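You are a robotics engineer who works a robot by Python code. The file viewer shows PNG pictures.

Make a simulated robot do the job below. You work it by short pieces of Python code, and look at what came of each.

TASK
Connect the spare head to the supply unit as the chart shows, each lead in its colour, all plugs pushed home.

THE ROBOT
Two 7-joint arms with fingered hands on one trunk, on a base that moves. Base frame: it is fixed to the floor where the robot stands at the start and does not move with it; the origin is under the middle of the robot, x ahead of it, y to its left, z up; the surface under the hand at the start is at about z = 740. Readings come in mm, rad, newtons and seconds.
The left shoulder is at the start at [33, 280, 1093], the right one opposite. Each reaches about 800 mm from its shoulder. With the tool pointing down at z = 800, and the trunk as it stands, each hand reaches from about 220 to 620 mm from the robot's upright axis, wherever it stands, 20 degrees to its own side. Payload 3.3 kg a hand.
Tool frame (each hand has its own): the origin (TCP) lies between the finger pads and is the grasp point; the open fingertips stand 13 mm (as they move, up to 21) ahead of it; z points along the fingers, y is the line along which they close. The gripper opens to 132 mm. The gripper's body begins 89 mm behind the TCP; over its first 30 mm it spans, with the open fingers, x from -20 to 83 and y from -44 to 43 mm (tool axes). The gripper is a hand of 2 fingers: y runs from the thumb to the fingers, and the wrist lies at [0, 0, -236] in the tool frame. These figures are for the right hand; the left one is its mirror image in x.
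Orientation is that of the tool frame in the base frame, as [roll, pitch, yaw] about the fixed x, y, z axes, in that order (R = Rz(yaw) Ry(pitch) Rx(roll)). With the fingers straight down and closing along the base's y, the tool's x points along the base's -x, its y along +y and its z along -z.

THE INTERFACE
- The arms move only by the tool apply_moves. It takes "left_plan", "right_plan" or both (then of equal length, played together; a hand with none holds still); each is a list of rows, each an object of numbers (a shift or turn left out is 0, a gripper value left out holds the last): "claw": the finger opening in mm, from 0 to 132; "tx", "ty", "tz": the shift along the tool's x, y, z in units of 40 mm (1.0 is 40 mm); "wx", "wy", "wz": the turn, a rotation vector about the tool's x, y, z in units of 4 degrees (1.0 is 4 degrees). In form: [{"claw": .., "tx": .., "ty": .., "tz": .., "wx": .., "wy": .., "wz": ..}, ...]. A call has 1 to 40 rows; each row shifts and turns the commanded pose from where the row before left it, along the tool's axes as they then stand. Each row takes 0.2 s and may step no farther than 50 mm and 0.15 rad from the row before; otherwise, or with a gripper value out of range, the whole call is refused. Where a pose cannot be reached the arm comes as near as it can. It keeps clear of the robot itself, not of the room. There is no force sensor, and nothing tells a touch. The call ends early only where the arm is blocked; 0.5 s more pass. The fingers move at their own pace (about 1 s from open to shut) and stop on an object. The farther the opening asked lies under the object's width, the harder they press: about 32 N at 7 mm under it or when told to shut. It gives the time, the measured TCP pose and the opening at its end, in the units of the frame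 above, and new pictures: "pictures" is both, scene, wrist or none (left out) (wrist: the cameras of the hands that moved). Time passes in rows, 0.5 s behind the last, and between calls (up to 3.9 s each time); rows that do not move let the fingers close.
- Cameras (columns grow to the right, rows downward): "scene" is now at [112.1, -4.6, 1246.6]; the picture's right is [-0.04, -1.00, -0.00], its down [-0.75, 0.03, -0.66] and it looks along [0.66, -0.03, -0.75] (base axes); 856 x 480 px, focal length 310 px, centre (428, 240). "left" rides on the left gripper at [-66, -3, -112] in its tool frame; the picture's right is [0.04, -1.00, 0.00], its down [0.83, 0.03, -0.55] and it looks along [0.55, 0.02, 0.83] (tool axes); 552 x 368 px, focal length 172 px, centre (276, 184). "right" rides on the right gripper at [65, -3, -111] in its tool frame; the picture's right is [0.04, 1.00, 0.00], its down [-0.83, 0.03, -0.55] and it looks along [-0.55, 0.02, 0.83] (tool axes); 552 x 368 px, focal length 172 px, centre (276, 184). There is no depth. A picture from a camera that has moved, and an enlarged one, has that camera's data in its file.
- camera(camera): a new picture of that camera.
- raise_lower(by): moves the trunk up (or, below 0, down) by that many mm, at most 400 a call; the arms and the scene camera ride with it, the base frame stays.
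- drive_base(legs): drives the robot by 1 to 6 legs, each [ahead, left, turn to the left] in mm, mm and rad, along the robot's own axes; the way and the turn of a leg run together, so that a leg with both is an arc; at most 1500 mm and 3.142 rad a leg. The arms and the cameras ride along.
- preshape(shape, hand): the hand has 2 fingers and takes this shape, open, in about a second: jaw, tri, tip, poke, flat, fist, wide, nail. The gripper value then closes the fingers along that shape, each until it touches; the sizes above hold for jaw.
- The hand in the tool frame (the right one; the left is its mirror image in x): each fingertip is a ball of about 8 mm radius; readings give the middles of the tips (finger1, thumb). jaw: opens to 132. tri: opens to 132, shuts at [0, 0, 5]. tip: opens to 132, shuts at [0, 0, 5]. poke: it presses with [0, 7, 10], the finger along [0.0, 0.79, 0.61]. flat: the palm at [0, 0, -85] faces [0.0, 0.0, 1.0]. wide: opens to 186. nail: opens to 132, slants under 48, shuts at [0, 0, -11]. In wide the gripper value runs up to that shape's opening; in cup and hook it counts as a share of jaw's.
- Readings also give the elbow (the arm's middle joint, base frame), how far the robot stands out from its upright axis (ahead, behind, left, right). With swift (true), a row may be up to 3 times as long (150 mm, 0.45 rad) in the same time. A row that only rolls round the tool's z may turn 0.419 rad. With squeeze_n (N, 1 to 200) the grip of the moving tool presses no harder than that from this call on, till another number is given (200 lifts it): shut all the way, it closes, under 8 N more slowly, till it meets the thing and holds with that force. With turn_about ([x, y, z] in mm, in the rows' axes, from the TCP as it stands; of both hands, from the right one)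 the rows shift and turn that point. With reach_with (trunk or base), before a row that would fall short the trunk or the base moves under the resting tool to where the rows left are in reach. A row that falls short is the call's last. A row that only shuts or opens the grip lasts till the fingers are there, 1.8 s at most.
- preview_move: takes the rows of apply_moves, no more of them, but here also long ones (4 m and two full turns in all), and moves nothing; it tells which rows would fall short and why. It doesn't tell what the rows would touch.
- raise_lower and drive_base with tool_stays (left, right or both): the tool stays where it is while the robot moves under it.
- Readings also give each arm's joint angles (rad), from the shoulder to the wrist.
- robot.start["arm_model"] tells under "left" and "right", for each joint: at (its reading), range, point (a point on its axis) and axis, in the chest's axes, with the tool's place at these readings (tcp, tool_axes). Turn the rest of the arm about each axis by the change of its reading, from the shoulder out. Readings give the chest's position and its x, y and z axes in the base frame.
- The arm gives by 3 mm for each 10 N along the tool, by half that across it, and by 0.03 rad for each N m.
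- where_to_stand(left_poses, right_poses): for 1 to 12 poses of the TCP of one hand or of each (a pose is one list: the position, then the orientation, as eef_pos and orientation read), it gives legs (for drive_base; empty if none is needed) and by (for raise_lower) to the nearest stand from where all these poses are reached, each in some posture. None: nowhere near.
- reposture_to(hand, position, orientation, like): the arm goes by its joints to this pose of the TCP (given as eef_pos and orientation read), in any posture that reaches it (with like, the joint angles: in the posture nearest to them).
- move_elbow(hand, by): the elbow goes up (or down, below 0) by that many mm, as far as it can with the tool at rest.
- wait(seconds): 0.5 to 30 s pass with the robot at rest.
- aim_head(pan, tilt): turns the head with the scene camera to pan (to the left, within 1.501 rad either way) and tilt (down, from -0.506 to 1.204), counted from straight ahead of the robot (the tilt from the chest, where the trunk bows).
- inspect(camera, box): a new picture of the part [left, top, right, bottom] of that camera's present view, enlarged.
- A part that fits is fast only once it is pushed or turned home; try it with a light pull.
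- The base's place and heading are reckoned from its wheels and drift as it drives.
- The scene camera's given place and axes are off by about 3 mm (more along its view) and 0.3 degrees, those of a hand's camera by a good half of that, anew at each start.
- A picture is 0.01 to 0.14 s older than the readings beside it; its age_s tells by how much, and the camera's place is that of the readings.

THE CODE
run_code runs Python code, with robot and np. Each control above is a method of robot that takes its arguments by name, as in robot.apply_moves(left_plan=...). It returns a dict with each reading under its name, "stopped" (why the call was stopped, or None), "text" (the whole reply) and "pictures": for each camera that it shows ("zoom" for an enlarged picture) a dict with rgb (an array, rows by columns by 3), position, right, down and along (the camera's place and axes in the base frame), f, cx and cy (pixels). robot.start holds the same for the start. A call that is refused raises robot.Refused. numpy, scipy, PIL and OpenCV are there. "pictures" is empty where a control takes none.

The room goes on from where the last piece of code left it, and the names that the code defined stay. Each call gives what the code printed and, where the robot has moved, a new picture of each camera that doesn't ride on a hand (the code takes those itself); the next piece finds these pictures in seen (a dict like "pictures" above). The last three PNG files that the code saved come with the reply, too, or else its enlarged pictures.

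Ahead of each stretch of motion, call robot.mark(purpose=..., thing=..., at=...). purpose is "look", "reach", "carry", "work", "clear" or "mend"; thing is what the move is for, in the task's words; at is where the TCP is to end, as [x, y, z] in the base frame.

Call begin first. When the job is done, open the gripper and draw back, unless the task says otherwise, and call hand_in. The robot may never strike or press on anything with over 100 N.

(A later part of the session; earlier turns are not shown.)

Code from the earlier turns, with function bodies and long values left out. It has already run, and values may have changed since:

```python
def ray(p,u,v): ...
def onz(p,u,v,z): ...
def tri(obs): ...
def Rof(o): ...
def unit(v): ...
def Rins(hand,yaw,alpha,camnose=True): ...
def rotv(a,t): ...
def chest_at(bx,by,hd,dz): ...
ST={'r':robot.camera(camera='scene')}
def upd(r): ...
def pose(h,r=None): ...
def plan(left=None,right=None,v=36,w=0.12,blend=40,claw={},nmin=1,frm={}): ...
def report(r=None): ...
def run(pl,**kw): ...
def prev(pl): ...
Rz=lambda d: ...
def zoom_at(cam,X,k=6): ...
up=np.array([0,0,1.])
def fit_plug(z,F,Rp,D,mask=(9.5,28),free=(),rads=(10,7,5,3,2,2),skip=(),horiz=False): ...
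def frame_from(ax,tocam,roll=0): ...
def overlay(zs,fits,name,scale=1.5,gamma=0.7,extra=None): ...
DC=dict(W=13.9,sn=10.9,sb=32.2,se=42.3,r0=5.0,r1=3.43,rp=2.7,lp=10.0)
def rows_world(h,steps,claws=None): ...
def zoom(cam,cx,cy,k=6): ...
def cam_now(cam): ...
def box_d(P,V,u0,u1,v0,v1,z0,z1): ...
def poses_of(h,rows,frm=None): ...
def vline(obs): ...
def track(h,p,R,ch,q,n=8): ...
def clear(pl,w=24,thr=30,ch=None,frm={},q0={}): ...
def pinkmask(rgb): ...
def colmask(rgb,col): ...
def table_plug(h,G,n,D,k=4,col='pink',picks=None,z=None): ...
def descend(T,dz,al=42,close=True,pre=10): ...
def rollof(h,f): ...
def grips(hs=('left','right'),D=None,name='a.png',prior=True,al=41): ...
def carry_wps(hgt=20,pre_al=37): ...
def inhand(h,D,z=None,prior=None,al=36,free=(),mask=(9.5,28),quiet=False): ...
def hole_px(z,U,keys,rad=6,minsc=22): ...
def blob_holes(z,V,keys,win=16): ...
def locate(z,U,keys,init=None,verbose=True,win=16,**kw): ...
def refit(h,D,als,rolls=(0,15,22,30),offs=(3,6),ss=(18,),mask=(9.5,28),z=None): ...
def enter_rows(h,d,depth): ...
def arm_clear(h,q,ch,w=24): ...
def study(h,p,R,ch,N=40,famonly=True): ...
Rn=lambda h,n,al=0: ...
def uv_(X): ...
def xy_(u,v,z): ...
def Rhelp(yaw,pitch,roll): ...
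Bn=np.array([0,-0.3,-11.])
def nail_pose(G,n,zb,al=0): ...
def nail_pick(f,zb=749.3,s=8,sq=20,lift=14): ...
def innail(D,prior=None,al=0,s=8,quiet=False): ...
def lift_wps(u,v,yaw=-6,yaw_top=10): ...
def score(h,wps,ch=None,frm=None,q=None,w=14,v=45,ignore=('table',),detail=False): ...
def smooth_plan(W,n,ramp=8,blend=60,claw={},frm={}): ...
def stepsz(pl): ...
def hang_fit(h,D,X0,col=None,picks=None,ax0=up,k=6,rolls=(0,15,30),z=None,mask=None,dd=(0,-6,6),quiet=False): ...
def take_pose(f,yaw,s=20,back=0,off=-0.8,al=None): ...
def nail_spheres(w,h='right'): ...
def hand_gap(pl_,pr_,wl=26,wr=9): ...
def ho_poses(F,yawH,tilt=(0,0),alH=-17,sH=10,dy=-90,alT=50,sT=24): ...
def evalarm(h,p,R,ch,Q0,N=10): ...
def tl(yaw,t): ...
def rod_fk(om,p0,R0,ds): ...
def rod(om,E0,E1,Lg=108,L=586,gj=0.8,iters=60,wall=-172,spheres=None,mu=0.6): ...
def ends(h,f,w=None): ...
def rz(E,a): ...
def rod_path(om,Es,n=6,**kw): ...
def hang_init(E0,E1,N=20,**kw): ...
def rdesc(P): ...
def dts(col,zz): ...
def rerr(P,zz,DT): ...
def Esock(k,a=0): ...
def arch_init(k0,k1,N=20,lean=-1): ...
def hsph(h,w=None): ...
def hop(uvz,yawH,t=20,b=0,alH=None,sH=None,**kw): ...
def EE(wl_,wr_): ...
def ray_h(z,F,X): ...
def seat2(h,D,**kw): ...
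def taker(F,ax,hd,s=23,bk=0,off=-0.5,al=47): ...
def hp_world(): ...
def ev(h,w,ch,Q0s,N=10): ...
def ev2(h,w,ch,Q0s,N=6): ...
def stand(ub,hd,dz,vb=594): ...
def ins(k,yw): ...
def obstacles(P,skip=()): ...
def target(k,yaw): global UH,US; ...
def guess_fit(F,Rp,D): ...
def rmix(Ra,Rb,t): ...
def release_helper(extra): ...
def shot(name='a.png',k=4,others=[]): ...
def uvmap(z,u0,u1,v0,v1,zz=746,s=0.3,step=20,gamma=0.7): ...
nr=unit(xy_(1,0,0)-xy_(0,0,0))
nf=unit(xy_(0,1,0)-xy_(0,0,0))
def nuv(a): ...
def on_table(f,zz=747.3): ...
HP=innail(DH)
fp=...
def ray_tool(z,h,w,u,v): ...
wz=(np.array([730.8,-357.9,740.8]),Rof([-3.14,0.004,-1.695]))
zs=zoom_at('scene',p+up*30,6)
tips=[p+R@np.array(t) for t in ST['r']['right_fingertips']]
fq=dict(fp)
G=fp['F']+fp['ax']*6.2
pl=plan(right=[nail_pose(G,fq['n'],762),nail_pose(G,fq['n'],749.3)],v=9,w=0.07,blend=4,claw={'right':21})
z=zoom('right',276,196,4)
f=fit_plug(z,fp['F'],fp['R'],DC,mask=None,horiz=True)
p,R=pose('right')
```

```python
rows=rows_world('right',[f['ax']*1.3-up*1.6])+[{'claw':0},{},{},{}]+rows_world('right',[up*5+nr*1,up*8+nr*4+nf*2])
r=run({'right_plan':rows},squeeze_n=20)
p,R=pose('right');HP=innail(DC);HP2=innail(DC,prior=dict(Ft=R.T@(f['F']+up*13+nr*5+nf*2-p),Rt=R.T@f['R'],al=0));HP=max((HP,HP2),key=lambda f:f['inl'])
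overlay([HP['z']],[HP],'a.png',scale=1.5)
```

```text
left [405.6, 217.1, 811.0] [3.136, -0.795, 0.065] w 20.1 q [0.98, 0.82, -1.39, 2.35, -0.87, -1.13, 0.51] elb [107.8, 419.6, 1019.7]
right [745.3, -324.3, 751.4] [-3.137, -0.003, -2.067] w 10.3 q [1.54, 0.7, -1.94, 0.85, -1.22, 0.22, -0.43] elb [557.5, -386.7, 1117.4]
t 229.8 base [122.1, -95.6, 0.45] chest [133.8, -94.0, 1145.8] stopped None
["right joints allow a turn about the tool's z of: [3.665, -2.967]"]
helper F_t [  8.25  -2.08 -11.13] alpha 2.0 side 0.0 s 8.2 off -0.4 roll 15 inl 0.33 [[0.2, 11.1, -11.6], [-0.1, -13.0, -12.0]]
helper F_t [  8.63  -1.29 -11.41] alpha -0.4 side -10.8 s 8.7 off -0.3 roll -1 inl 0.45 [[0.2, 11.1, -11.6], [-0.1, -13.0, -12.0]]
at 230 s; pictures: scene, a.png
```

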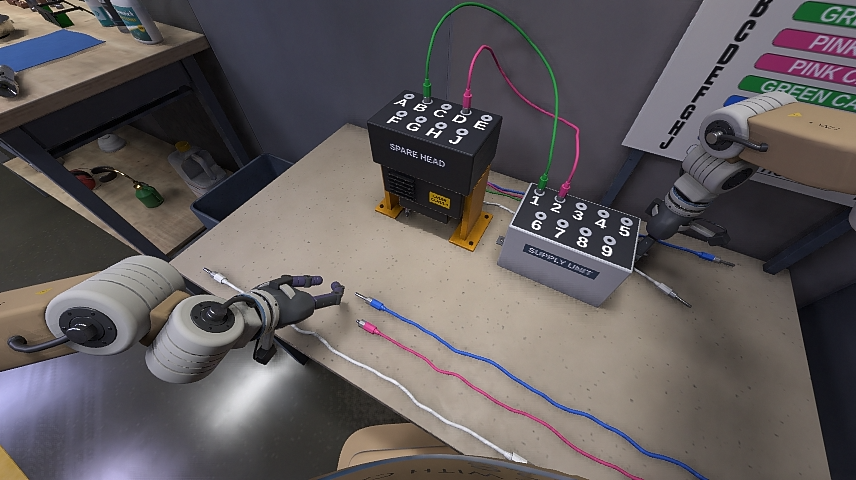

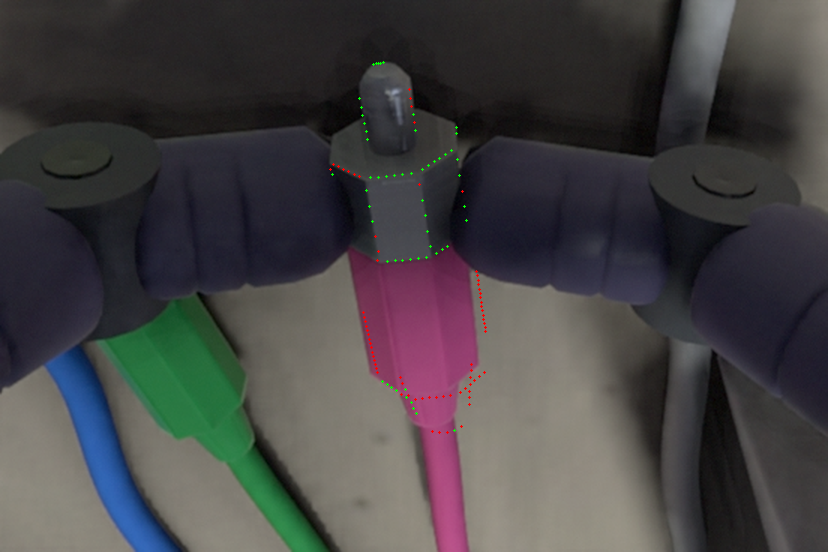

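```python
def seq(h,steps,q=None,frm=None,w=10):
    """steps: ('arm',wps) ('ride',dz) ('turn',deg) with the tool at rest"""
    r=ST['r'];bx,by,hd=r['robot x, y, heading'];hd=np.degrees(hd);dz=r['chest position'][2]-1093.3;q=np.array(r[h+'_joint angles']) if q is None else q;w_=frm or pose(h);out=[]
    C=lambda:chest_at(bx-dz*0.04*np.cos(np.radians(hd)),by-dz*0.04*np.sin(np.radians(hd)),hd,dz)
    for kind,a in steps:
        if kind=='arm': mm,cc,ck,q=score(h,a,ch=C(),frm=w_,q=q,w=w);w_=a[-1]
        elif kind=='ride': dz+=a;w_=(w_[0]+up*a,w_[1]);mm=9;cc,ck=arm_clear(h,q,C())
        else:
            mm=9;cc=1e9
            for t in np.linspace(hd,a,7)[1:]:
                hd=t;q,err,mg,J=track(h,*w_,C(),q,n=5);mm=min(mm,mg if err<4 else -err/100);c,k=arm_clear(h,q,C())
                if c<cc:cc,ck=c,k
        out.append((mm,cc,ck))
    return out,q
def sfmt(o): return ' | '.join('%.2f %d %s'%t for t in o)
for pit in (58,40,25):
  for v in (-10,40):
    for yw in (12,30):
        o,q=seq('right',[('arm',[(xy_(290,-35,810),Rhelp(-15,82,0)),(xy_(350,-35,945),Rhelp(5,68,0))]),('ride',235),('arm',[(xy_(330,v,1410),Rhelp(yw,pit,0))]),('turn',-10),('arm',[(xy_(322,185,1410),Rhelp(yw+4,pit,0)),(np.array([520,-270,1405.]),Rhelp(22,pit,0))])])
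        print(pit,v,yw,sfmt(o),q.round(1))
```

```text
58 -10 12 0.00 40 rwall | 9.00 35 rwall | -1.01 46 rwall | 0.00 68 rwall | -4.59 174 rwall [ 2.5 -0.2 -1.3  0.  -1.5  0.  -2.5]
58 -10 30 0.00 40 rwall | 9.00 35 rwall | -0.88 40 rwall | -0.25 63 rwall | -0.33 12 rwall [ 2.4  0.4 -1.5  1.7 -1.5  0.4 -0.7]
58 40 12 0.00 40 rwall | 9.00 35 rwall | -1.81 37 rwall | -0.76 47 rwall | 0.20 29 rwall [ 2.6  0.4 -1.8  1.7 -1.2  0.5 -0.6]
58 40 30 0.00 40 rwall | 9.00 35 rwall | -1.61 31 rwall | -0.63 38 rwall | 0.21 15 rwall [ 2.6  0.4 -1.7  1.7 -1.2  0.5 -0.6]
40 -10 12 0.00 40 rwall | 9.00 35 rwall | -1.73 22 rwall | -0.15 4 rwall | 0.11 -17 rwall [ 2.8  0.5 -2.   2.2 -0.8  0.1 -0.3]
40 -10 30 0.00 40 rwall | 9.00 35 rwall | -1.72 14 rwall | 0.00 -7 rwall | 0.08 -35 rwall [ 2.9  0.5 -2.1  2.2 -0.7  0.1 -0.3]
40 40 12 0.00 40 rwall | 9.00 35 rwall | -3.13 16 rwall | -1.06 -11 rwall | 0.00 -9 rwall [ 3.   0.5 -2.3  2.2 -0.5  0.1 -0.3]
40 40 30 0.00 40 rwall | 9.00 35 rwall | -3.46 6 rwall | -0.89 -26 rwall | 0.00 -28 rwall [ 3.   0.5 -2.3  2.2 -0.5  0.1 -0.3]
25 -10 12 0.00 40 rwall | 9.00 35 rwall | -1.44 -14 rwall | -0.06 -17 rwall | 0.02 -51 rwall [ 2.1  0.7 -1.1  2.4 -1.4 -0.3 -0.3]
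25 -10 30 0.00 40 rwall | 9.00 35 rwall | -0.88 -13 rwall | 0.00 -42 rwall | 0.00 -69 rwall [ 3.   0.5 -2.4  2.4 -0.4 -0.3 -0.3]
25 40 12 0.00 40 rwall | 9.00 35 rwall | -2.00 -27 rwall | 0.00 -41 rwall | 0.07 -61 rwall [-0.6  2.4  1.4  2.4 -1.  -0.3 -0.3]
25 40 30 0.00 40 rwall | 9.00 35 rwall | -1.09 -26 rwall | 0.00 -59 rwall | 0.00 -69 rwall [ 3.   0.5 -2.4  2.4 -0.4 -0.3 -0.3]
at 230 s; pictures: none, as the robot has not moved
```

```python
for z1 in (830,880):
 for u1,v1 in ((300,-20),(330,-10)):
  for pit in (80,65):
    for hd in (-10,):
        o,q=seq('right',[('arm',[(xy_(u1,v1,z1),Rhelp(-5,pit,0))]),('ride',235),('turn',hd),('arm',[(xy_(325,-20,1410),Rhelp(10,58,0)),(xy_(322,185,1410),Rhelp(14,58,0)),(np.array([520,-270,1405.]),Rhelp(22,58,0))])])
        print(z1,u1,v1,pit,sfmt(o),q.round(1))
```

```text
830 300 -20 80 0.16 85 chart | 9.00 78 chart | -1.14 71 chart | -4.40 84 chart [ 2.5 -0.2 -1.1  0.  -1.5 -0.2 -2.5]
830 300 -20 65 0.26 65 rwall | 9.00 60 rwall | 0.32 72 rwall | -4.19 93 chart [ 2.5 -0.2 -1.1  0.  -1.5 -0.2 -2.3]
830 330 -10 80 0.15 76 rwall | 9.00 71 rwall | -0.74 80 chart | -0.31 58 panel [ 3.   0.2 -2.4  1.8 -0.5  0.7 -0.3]
830 330 -10 65 0.26 40 rwall | 9.00 35 rwall | 0.33 46 rwall | -4.20 99 chart [ 2.5 -0.2 -1.   0.  -1.5 -0.3 -2.3]
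880 300 -20 80 0.06 71 chart | 9.00 78 chart | -0.70 71 chart | -0.49 57 panel [ 3.   0.2 -2.4  1.8 -0.5  0.7 -0.3]
880 300 -20 65 0.11 63 rwall | 9.00 58 rwall | 0.17 70 rwall | -4.22 93 chart [ 2.5 -0.2 -1.1  0.  -1.5 -0.2 -2.3]
880 330 -10 80 0.04 76 rwall | 9.00 71 rwall | -0.51 80 chart | -0.28 57 panel [ 3.   0.2 -2.4  1.8 -0.5  0.7 -0.3]
880 330 -10 65 0.09 39 rwall | 9.00 34 rwall | 0.17 44 rwall | -4.26 99 chart [ 2.5 -0.2 -1.1  0.  -1.5 -0.2 -2.3]
at 230 s; pictures: none, as the robot has not moved
```

```python
for hd in (-6,-10):
  for u2,v2 in ((315,0),(315,30),(330,30)):
    for pit in (58,48):
        o,q=seq('right',[('arm',[(xy_(300,-20,830),Rhelp(-5,65,0))]),('ride',235),('turn',hd),('arm',[(xy_(u2,v2,1410),Rhelp(5,pit,0))]),('arm',[(xy_(315,185,1410),Rhelp(10,55,0)),(np.array([520,-260,1405.]),Rhelp(20,55,0))])])
        print(hd,u2,v2,pit,sfmt(o[2:]),q.round(1))
```

```text
-6 315 0 58 0.32 71 rwall | 0.08 100 chart | 0.03 16 rwall [ 2.5  0.5 -1.5  1.9 -1.4  0.3 -0.5]
-6 315 0 48 0.32 71 rwall | 0.15 84 rwall | 0.04 16 rwall [ 2.5  0.5 -1.5  1.9 -1.4  0.3 -0.5]
-6 315 30 58 0.32 71 rwall | 0.07 101 rwall | 0.04 20 rwall [ 2.5  0.5 -1.5  1.9 -1.4  0.3 -0.5]
-6 315 30 48 0.32 71 rwall | 0.12 67 rwall | 0.05 20 rwall [ 2.5  0.5 -1.5  1.9 -1.4  0.3 -0.5]
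-6 330 30 58 0.32 71 rwall | 0.07 95 rwall | 0.04 20 rwall [ 2.5  0.5 -1.5  1.9 -1.4  0.3 -0.5]
-6 330 30 48 0.32 71 rwall | 0.12 58 rwall | 0.05 20 rwall [ 2.5  0.5 -1.5  1.9 -1.4  0.3 -0.5]
-10 315 0 58 0.32 72 rwall | 0.14 100 chart | -3.85 185 rwall [ 2.5 -0.3 -1.4  0.  -1.5  0.1 -2.2]
-10 315 0 48 0.32 72 rwall | 0.19 101 rwall | 0.05 22 rwall [ 2.4  0.4 -1.5  1.8 -1.4  0.3 -0.6]
-10 315 30 58 0.32 72 rwall | 0.08 110 chart | 0.04 26 rwall [ 2.4  0.4 -1.5  1.8 -1.4  0.3 -0.6]
-10 315 30 48 0.32 72 rwall | 0.15 80 rwall | 0.05 26 rwall [ 2.4  0.4 -1.5  1.8 -1.4  0.3 -0.6]
-10 330 30 58 0.32 72 rwall | 0.08 110 chart | 0.05 26 rwall [ 2.4  0.4 -1.5  1.8 -1.4  0.3 -0.6]
-10 330 30 48 0.32 72 rwall | 0.15 72 rwall | 0.05 26 rwall [ 2.4  0.4 -1.5  1.8 -1.4  0.3 -0.6]
at 230 s; pictures: none, as the robot has not moved
```

```python
w=(xy_(300,-22,832),Rhelp(-5,65,0));pl=plan(right=[w],v=26,w=0.09);r=prev(pl);clear(pl,w=10,thr=50)
if 'short' not in r['text']:
    robot.mark(purpose='carry',thing='pink lead, lifted out from behind the units',at=[520,-260,1405])
    r=run(pl);HP=innail(DC,prior=HP)
    if ST['r']['right_grip_width']>6:
        r=upd(robot.raise_lower(by=235));report(r);HP=innail(DC,prior=HP)
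overlay([HP['z'],cam_now('right')],[HP,None],'a.png',scale=1.3)
```

```text
{'right_plan': 9} every row is in reach
right fingertips at the last pose, as now bent (base frame): [[693.0, -387.0, 836.0], [715.0, -389.0, 847.0]]
right margin 0.26 {'table': (1.5, 0, 8), 'supply': (17.0, 0, 15), 'chart': (44.9, 0, 18)} end q [1.75, 1.32, -1.88, 1.9, -1.18, -0.41, -0.52] elb [ 477. -544. 1151.]
left [405.7, 216.8, 811.2] [3.136, -0.795, 0.065] w 20.1 q [0.98, 0.82, -1.39, 2.34, -0.87, -1.13, 0.5] elb [107.8, 419.6, 1019.7]
right [708.1, -389.2, 831.7] [-2.707, 0.0, -1.667] w 10.2 q [1.75, 1.32, -1.86, 1.92, -1.21, -0.42, -0.49] elb [477.8, -545.8, 1150.5]
t 231.9 base [122.1, -95.6, 0.45] chest [132.8, -94.3, 1144.4] stopped None
["right joints allow a turn about the tool's z of: [3.491, -2.443]"]
helper F_t [  8.13  -0.49 -10.28] alpha -4.1 side -5.5 s 8.0 off 1.3 roll 2 inl 0.57 [[0.2, 11.1, -11.6], [-0.1, -13.0, -12.0]]
left [406.3, 216.8, 1045.4] [3.136, -0.792, 0.064] w 20.1 q [0.67, 0.76, -1.03, 2.31, -1.0, -1.12, 0.36] elb [78.5, 394.8, 1210.3]
right [709.7, -388.4, 1065.7] [-2.71, -0.001, -1.669] w 10.2 q [1.17, 1.29, -1.19, 1.85, -1.37, -0.48, -0.56] elb [468.6, -544.8, 1349.7]
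t 235.5 base [122.1, -95.6, 0.45] chest [126.6, -98.6, 1380.5] stopped None
helper F_t [  8.4   -1.09 -11.87] alpha -7.4 side -6.9 s 8.5 off 0.2 roll -0 inl 0.73 [[0.2, 11.1, -11.6], [-0.1, -13.0, -12.0]]
at 236 s; pictures: scene, a.png
```

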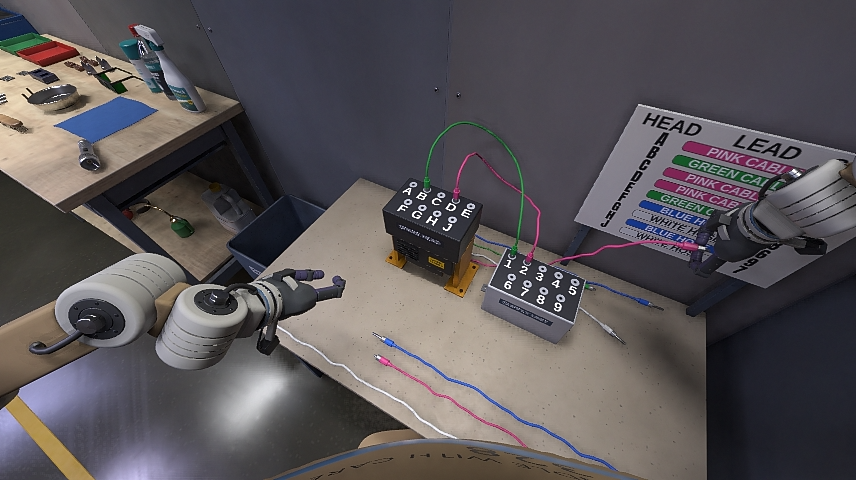

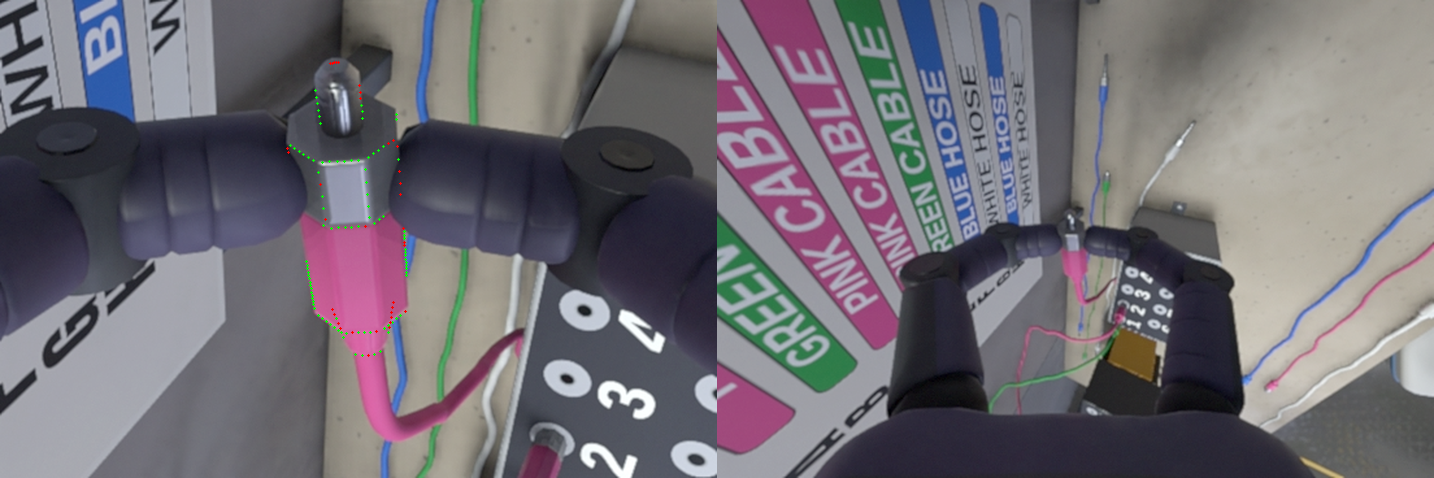

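```python
o,q=seq('right',[('turn',-10)]);print(sfmt(o),q.round(2))
r=upd(robot.drive_base(legs=[[0,0,-0.45-np.radians(10)]],tool_stays='right'));report(r);HP=innail(DC,prior=HP)
overlay([HP['z'],cam_now('right')],[HP,None],'a.png',scale=1.3)
```

```text
0.06 73 rwall [ 1.47  0.07 -1.13  0.45 -1.12 -0.53 -1.53]
left [535.4, -4.0, 1046.8] [3.135, -0.793, -0.549] w 20.1 q [0.67, 0.76, -1.03, 2.32, -1.01, -1.13, 0.38] elb [368.3, 329.8, 1210.6]
right [713.7, -380.5, 1066.2] [-2.706, 0.003, -1.659] w 10.2 q [1.46, 0.06, -1.38, 0.48, -1.12, -0.33, -1.36] elb [380.6, -416.3, 1354.7]
t 241.1 base [122.9, -97.5, -0.168] chest [127.7, -99.0, 1378.9] stopped None
helper F_t [  8.75  -1.03 -12.55] alpha -9.6 side -6.3 s 8.9 off -0.1 roll -0 inl 0.70 [[0.2, 11.1, -11.6], [-0.1, -13.0, -12.0]]
at 241 s; pictures: scene, a.png
```

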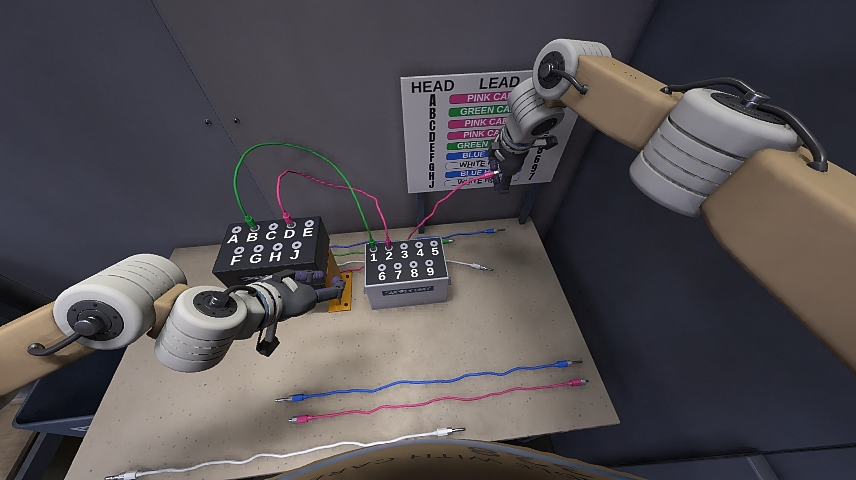

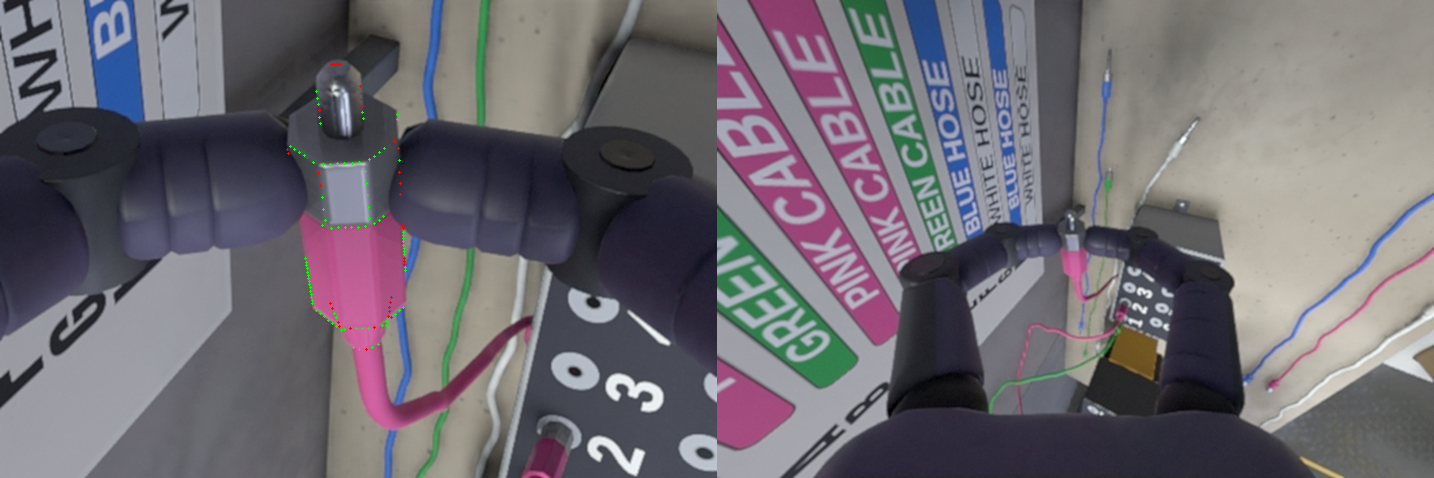

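```python
w=[(xy_(318,-5,1250),Rhelp(0,56,0)),(xy_(322,12,1412),Rhelp(5,50,0))];pl=smooth_plan({'right':w},18,ramp=5);r=prev(pl);clear(pl,w=10,thr=60)
if 'short' not in r['text']:
    r=run(pl);HP=innail(DC,prior=HP);overlay([HP['z'],zoom('scene',450,250,4)],[HP,None],'a.png',scale=1.2)
```

```text
{'right_plan': 18} every row is in reach
right fingertips at the last pose, as now bent (base frame): [[654.0, -411.0, 1412.0], [672.0, -410.0, 1429.0]]
right margin 0.02 {} end q [2.17, 0.33, -1.52, 0.93, -1.44, 0.06, -1.17] elb [ 318. -484. 1540.]
left [535.3, -4.5, 1047.0] [3.135, -0.793, -0.549] w 20.1 q [0.67, 0.76, -1.03, 2.31, -1.01, -1.12, 0.38] elb [373.2, 328.7, 1212.8]
right [670.6, -409.6, 1410.7] [-2.446, 0.003, -1.487] w 9.7 q [2.3, 0.36, -1.82, 1.09, -1.26, 0.26, -1.0] elb [293.8, -489.3, 1562.6]
t 245.9 base [122.9, -97.5, -0.168] chest [127.6, -99.3, 1379.1] stopped None
["right joints allow a turn about the tool's z of: [4.189, -2.443]"]
helper F_t [  9.63   0.2  -13.81] alpha -17.5 side -2.9 s 10.0 off 0.2 roll -3 inl 0.43 [[0.2, 11.1, -11.6], [-0.1, -13.0, -12.0]]
at 248 s; pictures: scene, a.png
```

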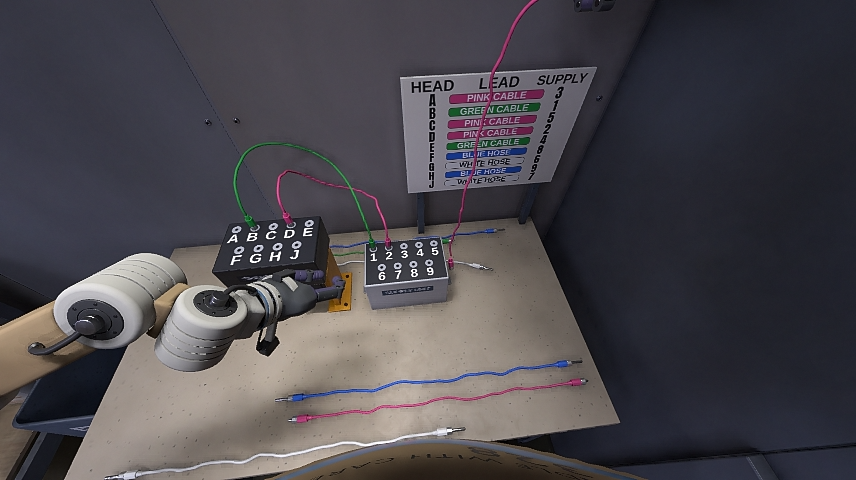

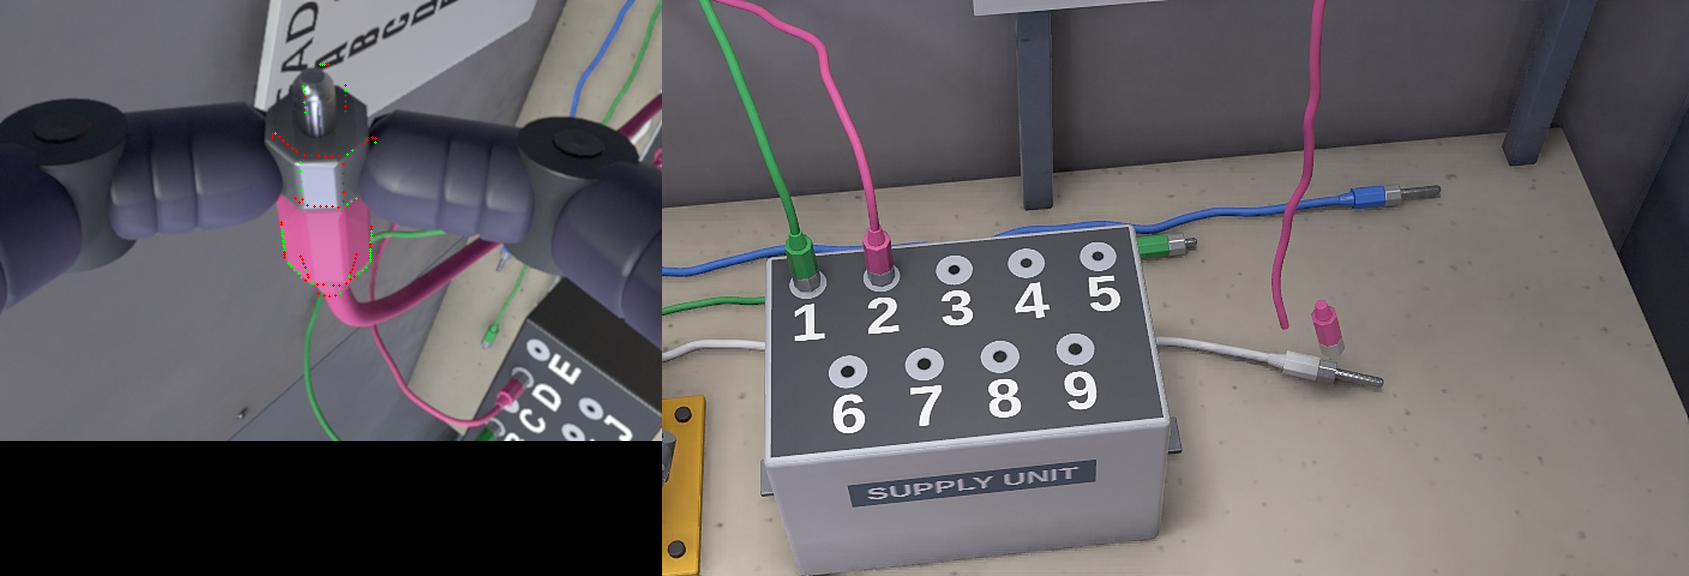

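```python
z1=zoom('scene',450,250,6);z2=zoom_at('right',xy_(240,10,830),5);print(z1.get('age_s'));overlay([z1,z2],[None,None],'a.png',scale=1.1)
HP=innail(DC,al=-20);overlay([HP['z']],[HP],'b.png')
```

```text
0.138
helper F_t [  8.37  -0.64 -14.78] alpha -24.7 side -3.1 s 9.2 off 0.1 roll 0 inl 0.61 [[0.2, 11.1, -11.6], [-0.1, -13.0, -12.0]]
at 255 s; pictures: a.png, b.png
```

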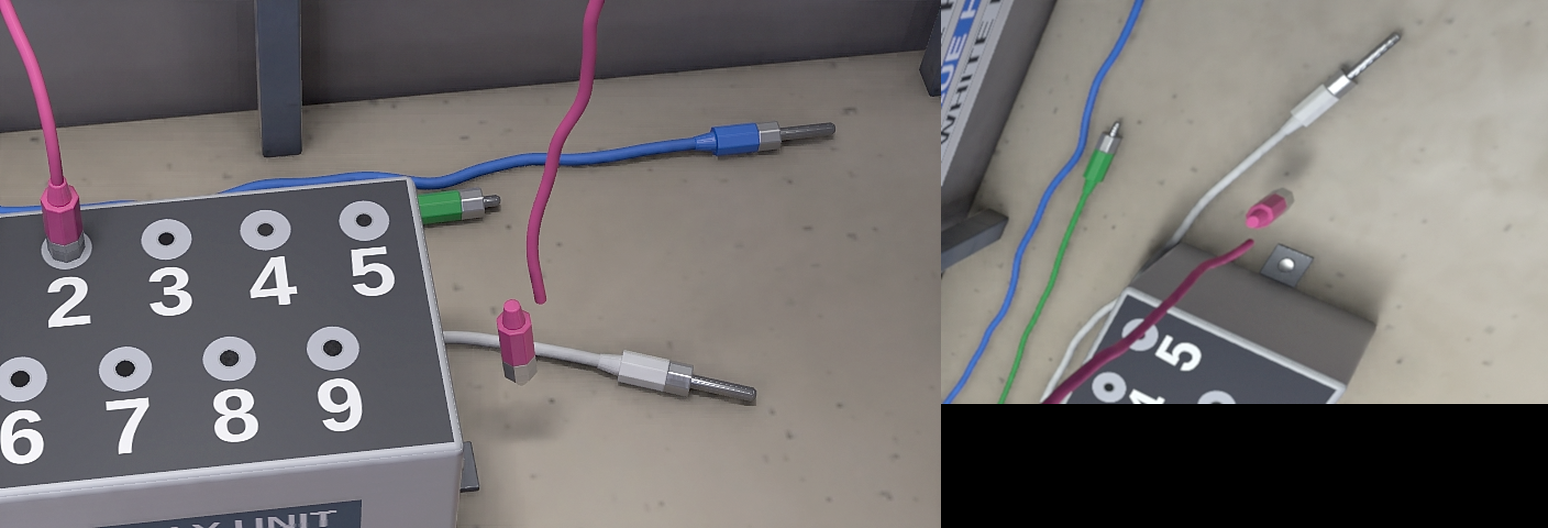

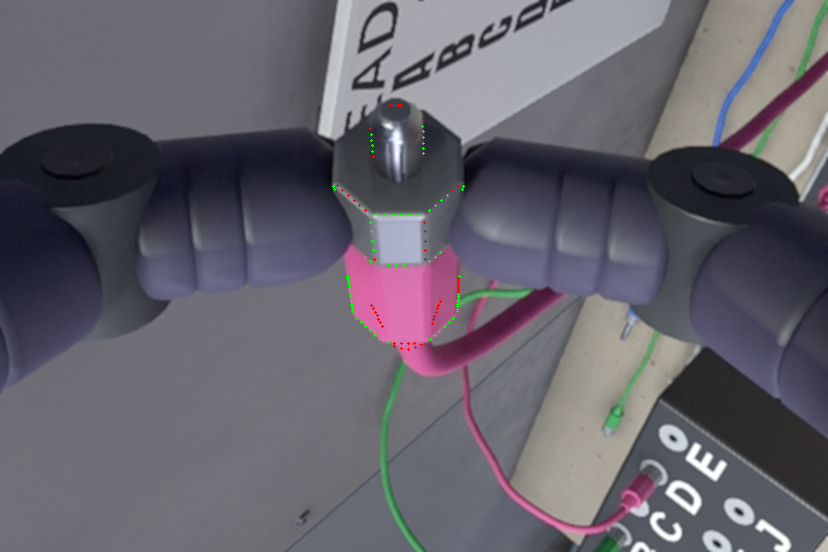

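```python
Xr=tri([(z1,512/1.1,302/1.1),(z2,311/1.1,218/1.1)]) if False else None
def tri2(za,pa,zb,pb):
    (o,a),(q,b)=ray(za,*pa),ray(zb,*pb);t=np.linalg.lstsq(np.c_[a,-b],q-o,rcond=None)[0];A,B_=o+a*t[0],q+b*t[1];return (A+B_)/2,np.linalg.norm(A-B_)
Xr,e=tri2(z1,(512/1.1,302/1.1),z2,(311/1.1,218/1.1));print(Xr,e,uv_(Xr),'drop',pose('right')[0][2]-(Xr[2]-52.3))
drop=pose('right')[0][2]-(Xr[2]-52.3)
Rh=Rhelp(18,52,0);hp_=np.array([520,-255,740+drop-7.]);hang=hp_-Rh[:,0]*72;hang[2]=800
Rl=Rins('left',-45,45);wl0=(np.array([hang[0]-55,hang[1]+55,812.]),Rl);print(hang,wl0[0])
W={'right':[(xy_(318,175,1405),Rhelp(10,52,0)),(np.array([520,-262,1392.]),Rh),(hp_,Rh)],'left':[wl0]}
pl=smooth_plan(W,{'right':22,'left':16},ramp={'right':8,'left':4},claw={'left':30});r=prev(pl);clear(pl,thr=60)
```

```text
[ 682.96 -309.43  814.4 ] 13.333785824734319 [223.92  13.06 814.4 ] drop 648.6045951452069
[ 497.75 -186.52  800.  ] [ 442.75 -131.52  812.  ]
{'right_plan': 22, 'left_plan': 22} every row is in reach
left fingertips at the last pose, as now bent (base frame): [[434.0, -146.0, 808.0], [458.0, -121.0, 808.0]]
right fingertips at the last pose, as now bent (base frame): [[504.0, -261.0, 1383.0], [522.0, -255.0, 1399.0]]
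right margin 0.12 {'rwall': (24.2, 10, 23)} end q [2.38, 0.42, -1.55, 1.92, -1.31, 0.22, -0.39] elb [ 272. -500. 1581.]
left margin 0.21 {'table': (59.5, 21, 0)} end q [0.32, 0.3, -1.56, 1.4, 0.4, -0.61, -0.87] elb [ 289.  217. 1107.]
at 259 s; pictures: scene
```

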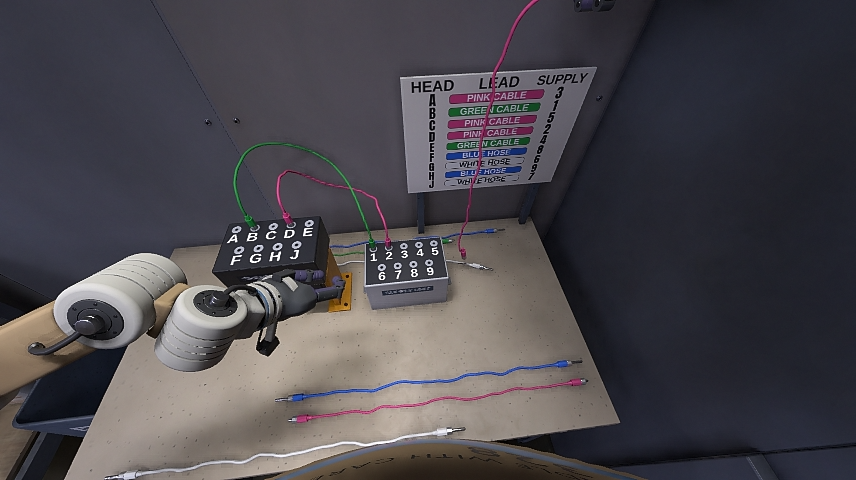

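```python
hp_=np.array([520,-255,1364.]);wl0=(np.array([hang[0]-48,hang[1]+52,812.]),Rl)
W={'right':[(xy_(312,175,1408),Rhelp(8,52,0)),(np.array([520,-270,1398.]),Rh),(hp_,Rh)],'left':[wl0]}
pl=smooth_plan(W,{'right':22,'left':16},ramp={'right':8,'left':4},claw={'left':30},blend=50)
r=run({k:v+[{}]*2 for k,v in pl.items()});HP=innail(DC,prior=HP)
overlay([zoom_at('left',hang-up*30,2.5),zoom_at('scene',hang-up*30,6)],[None,None],'a.png',scale=1.2)
```

```text
left [449.9, -135.7, 811.2] [-3.139, -0.788, -0.782] w 31.7 q [0.34, 0.28, -1.57, 1.37, 0.39, -0.61, -0.85] elb [291.7, 210.4, 1111.2]
right [518.2, -257.3, 1363.1] [-2.472, -0.004, -1.249] w 8.6 q [2.47, 0.43, -1.72, 2.01, -1.14, 0.21, -0.32] elb [250.2, -502.0, 1592.7]
t 269.2 base [122.9, -97.5, -0.168] chest [126.3, -99.5, 1379.6] stopped None
["left joints allow a turn about the tool's z of: [3.142, -2.967]", "right joints allow a turn about the tool's z of: [3.316, -2.793]"]
helper F_t [ 10.56  -3.11 -18.85] alpha -41.5 side -4.2 s 13.3 off 1.1 roll 11 inl 0.45 [[0.2, 11.1, -11.6], [-0.6, -13.4, -10.9]]
at 271 s; pictures: scene, a.png
```

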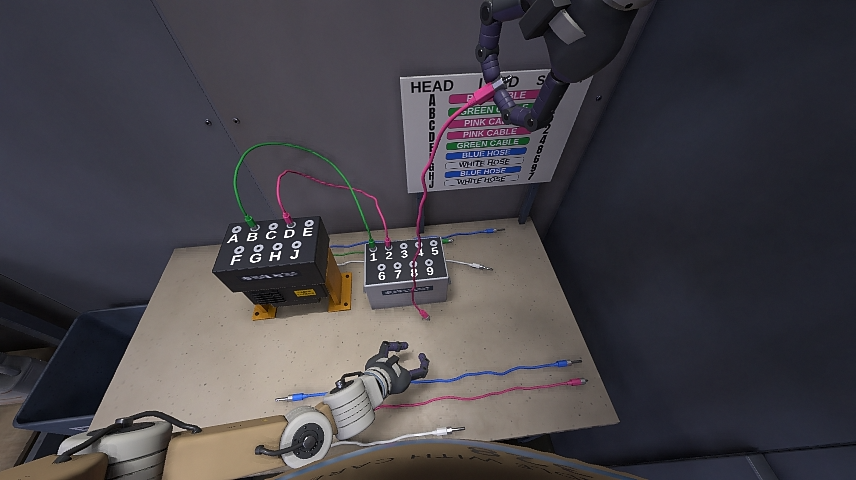

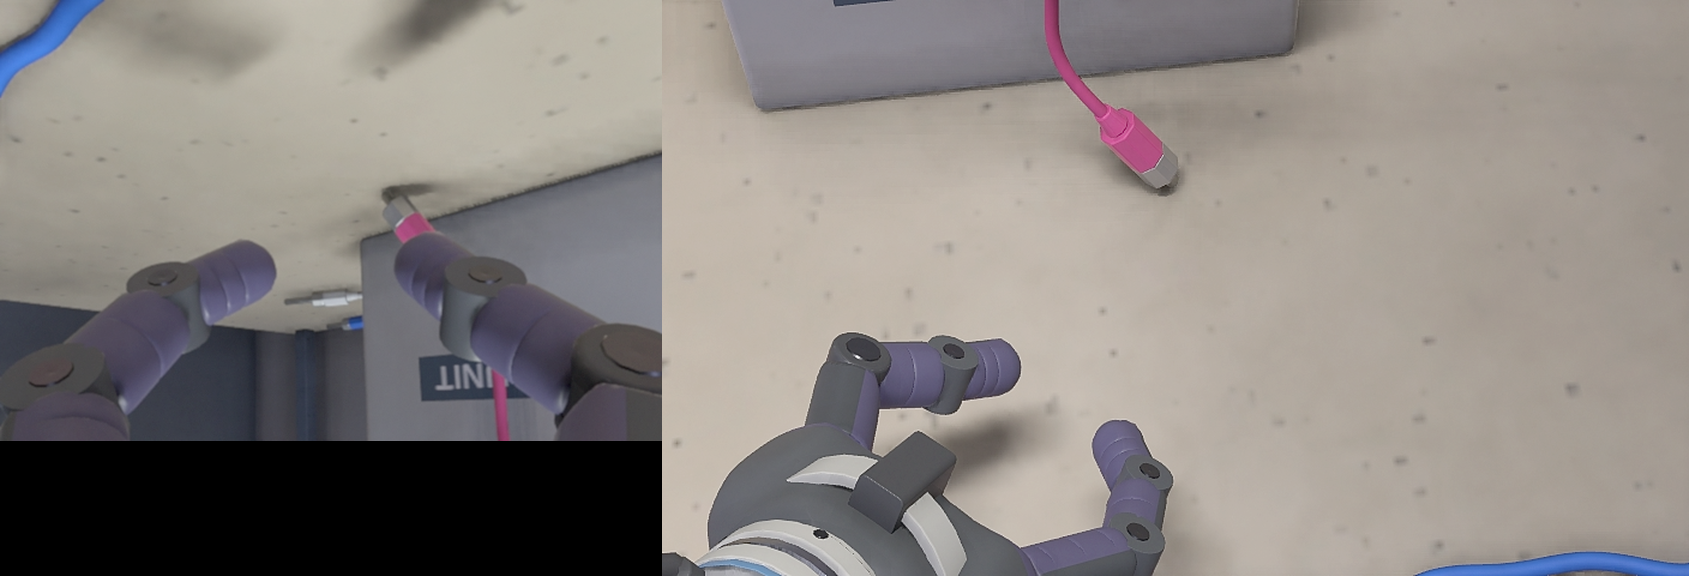

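```python
zs=zoom_at('scene',hang-up*30,6);Xt=onz(zs,(1167-662)/1.2,190/1.2,742);print(Xt)
def innail2(D,als=(-25,-33,-41),quiet=False):
    p,R=pose('right');z=zoom('right',276,196 if D['lp']<15 else 180,4 if D['lp']<15 else 3);out=[]
    for al in als:
        for dy in (-1,):
            a=np.radians(al);n=R@np.array([np.cos(a),0,np.sin(a)]);c=R@np.array([np.sin(a),0,-np.cos(a)])
            for s,off in ((9,0),(8,1.5)):
                out.append(fit_plug(z,p+R@(Bn+[0,dy,-0.7])-off*c+s*n,frame_from(-n,c,0),D,mask=(2,21),rads=(7,5,3,2,2)))
    f=max(out,key=lambda f:f['inl']-0.3*f['rms']);at=-R.T@f['ax']
    return innail(D,prior=dict(Ft=R.T@(f['F']-p),Rt=R.T@f['R'],al=np.degrees(np.arctan2(at[2],at[0]))),quiet=quiet)
HP=innail2(DC)
def hang_xy(sq=40.5):
    e,Rr=ends('right',HP);ax=Rr[:,2];phi=np.arccos(-ax[2]);return e+unit(ax*[1,1,0])*2*sq*np.sin(phi/2)
dxy=(Xt-hang_xy())*[1,1,0];print(hang_xy(),dxy)
dxy=np.clip(dxy,-35,35)
steps=[dxy*0.25+up*3]*4+[up*3]*7+[up*5]*4+[up*3]
r=run({'right_plan':rows_world('right',steps)})
Xh=Xt.copy();Xh[2]=805
HF=hang_fit('left',DC,Xh,'pink',k=4);overlay([HF['z'],HP['z'],zoom_at('scene',Xh,6)],[HF,HP,None],'a.png',scale=1.0)
```

```text
[ 545.5  -194.24  742.  ]
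helper F_t [  3.7   -1.31 -12.74] alpha -49.5 side -2.9 s 3.8 off 1.7 roll -0 inl 0.49 [[0.2, 11.1, -11.6], [-0.6, -13.4, -10.9]]
[ 530.82 -197.34 1347.13] [14.69  3.1  -0.  ]
left [449.9, -135.6, 811.1] [-3.139, -0.788, -0.782] w 31.7 q [0.34, 0.28, -1.57, 1.37, 0.39, -0.61, -0.85] elb [291.7, 210.4, 1111.2]
right [532.9, -251.5, 1420.6] [-2.472, -0.004, -1.249] w 9.1 q [2.54, 0.36, -1.71, 1.76, -1.19, 0.36, -0.47] elb [240.4, -481.1, 1610.4]
t 274.0 base [122.9, -97.5, -0.168] chest [126.4, -99.3, 1379.6] stopped None
["right joints allow a turn about the tool's z of: [3.491, -2.793]"]
blob depth 231.76944 guess 236.89153740339773
hang tip [ 555.5  -209.56  775.4 ] tilt [7.07 9.56] flat yaw mod 45: 32.7 inl 0.87 rms 0.25
at 277 s; pictures: scene, a.png
```

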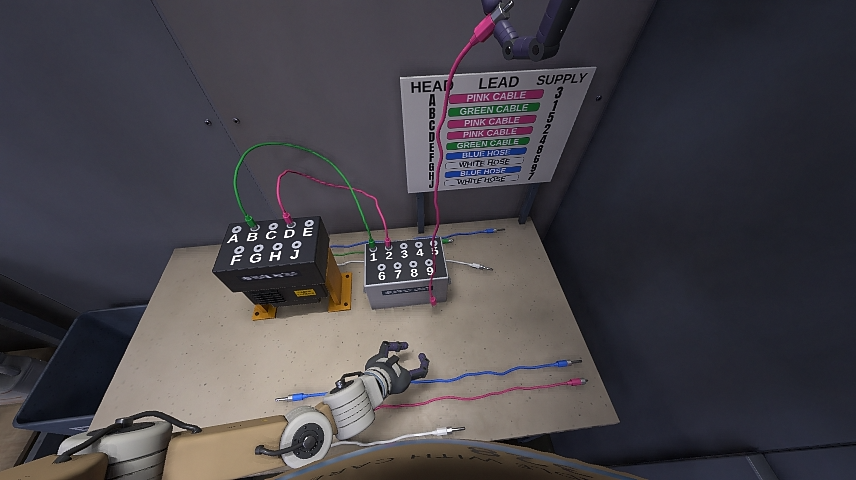

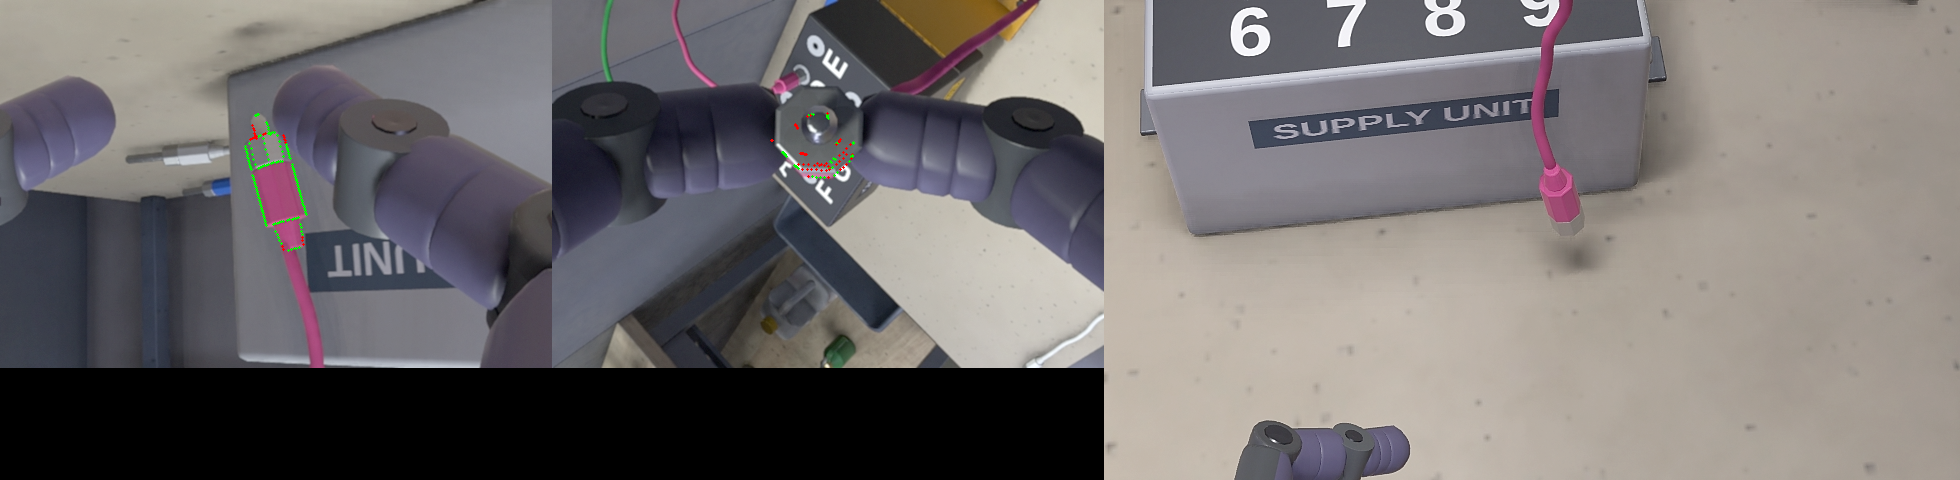

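```python
ALT=45;F0=HF['F'].copy()
HF=hang_fit('left',DC,HF['F']+HF['ax']*22,'pink',k=4,ax0=HF['ax']);print('moved',HF['F']-F0)
for yw in (-57,-50):
    w=take_pose(HF,yw,back=0);r=prev(plan(left=[take_pose(HF,yw,back=30,s=24),w],v=20))
    if 'short' not in r['text']:break
if 'short' not in r['text']:
    YT=yw;wp_=take_pose(HF,YT,back=24,s=22);robot.mark(purpose='reach',thing='hanging plug of the pink lead',at=w[0].tolist())
    pl=plan(left=[wp_],v=25,w=0.08);clear(pl,thr=50);r=run(pl)
    for i in range(2):
        HF=hang_fit('left',DC,HF['F']+HF['ax']*22,'pink',k=5,ax0=HF['ax'])
        if i==0:upd(robot.wait(seconds=0.6))
    overlay([HF['z'],zoom('right',276,196,4)],[HF,None],'a.png',scale=1.2)
```

```text
blob depth 248.1803 guess 253.1772669100119
hang tip [ 561.61 -228.14  771.8 ] tilt [7.47 9.64] flat yaw mod 45: 26.2 inl 0.92 rms 0.32
moved [  6.17 -18.57  -3.61]
{'left_plan': 9} left hand would fall short: row 8, 9 (row 8: the arm would meet the robot's body; short by 5.0 mm and 0.0 rad; the last pose is in reach with the trunk moved by -100.0 mm; with reach_with the robot looks for a place from which the rows are in reach)
left fingertips at the last pose, as now bent (base frame): [[547.0, -236.0, 806.0], [586.0, -210.0, 797.0]]
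{'left_plan': 9} left hand would fall short: row 9 (row 9: the arm would meet the robot's body; short by 4.0 mm and 0.0 rad; the last pose is in reach with the trunk moved by -100.0 mm; with reach_with the robot looks for a place from which the rows are in reach)
left fingertips at the last pose, as now bent (base frame): [[549.0, -238.0, 806.0], [584.0, -208.0, 797.0]]
at 284 s; pictures: scene, 666_zoom.png
```

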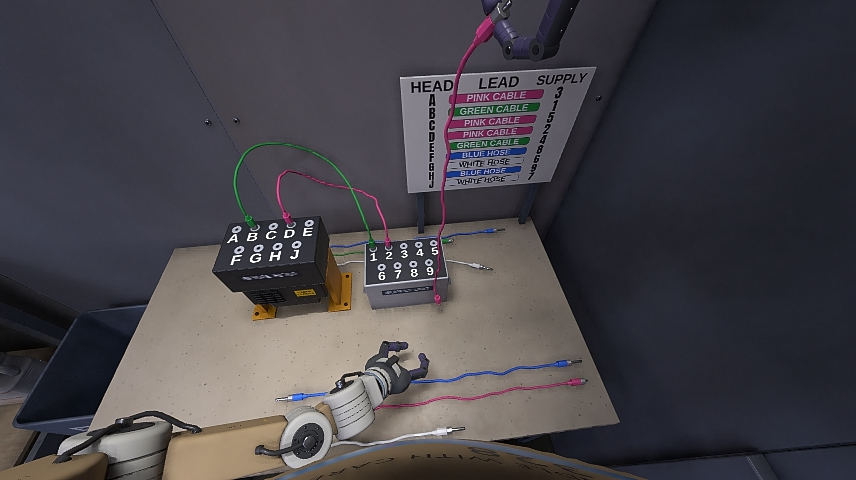

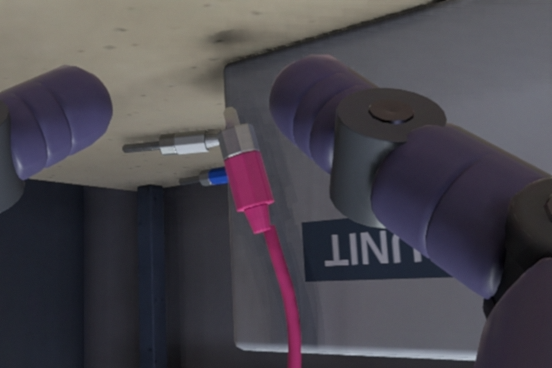

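```python
p,R=pose('right');Rn=R@rotv([0,1.,0],np.radians(13));print((Rn[:,2]-R[:,2])@R[:,0])
pn=np.array([505-44*np.cos(np.radians(18)),-125-44*np.sin(np.radians(18))-4,1432.])
wl0=(np.array([505-36,-125+45,815.]),Rins('left',-55,45))
pl=smooth_plan({'right':[(pn,Rn)],'left':[wl0]},{'right':15,'left':8},ramp={'right':7.5,'left':3});r=prev(pl);clear(pl,thr=50)
if 'short' not in r['text']:
    robot.mark(purpose='carry',thing='pink lead, hanging plug to the left hand',at=pn.tolist())
    r=run(pl);HF=hang_fit('left',DC,np.array([505,-125,812.]),'pink',k=3.5,ax0=HF['ax'])
    overlay([HF['z'],zoom('right',276,196,4)],[HF,None],'a.png',scale=1.2)
```

```text
0.22495105434386492
{'right_plan': 15, 'left_plan': 15} every row is in reach
left fingertips at the last pose, as now bent (base frame): [[453.0, -96.0, 812.0], [491.0, -68.0, 812.0]]
right fingertips at the last pose, as now bent (base frame): [[448.0, -146.0, 1432.0], [466.0, -140.0, 1448.0]]
right margin 0.15 {} end q [2.8, -0.11, -1.63, 1.64, -1.32, 0.49, -0.13] elb [ 204. -335. 1649.]
left margin 0.69 {} end q [0.43, 0.51, -1.55, 1.47, 0.15, -0.42, -0.79] elb [ 320.  272. 1136.]
left [469.1, -79.1, 813.4] [3.138, -0.789, -0.961] w 31.7 q [0.43, 0.52, -1.54, 1.47, 0.15, -0.41, -0.79] elb [317.0, 272.3, 1139.3]
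right [464.9, -143.8, 1430.2] [-2.462, -0.183, -1.394] w 9.5 q [2.82, -0.11, -1.65, 1.65, -1.29, 0.52, -0.12] elb [195.9, -334.5, 1650.3]
t 292.5 base [122.9, -97.5, -0.168] chest [125.3, -98.3, 1380.1] stopped None
["left joints allow a turn about the tool's z of: [2.793, -4.712]", "right joints allow a turn about the tool's z of: [3.142, -2.967]"]
blob depth 180.61407 guess 186.4347832852594
hang tip [ 506.61 -142.36  780.18] tilt [9.12 6.55] flat yaw mod 45: 19.4 inl 0.87 rms 0.32
at 295 s; pictures: scene, a.png
```

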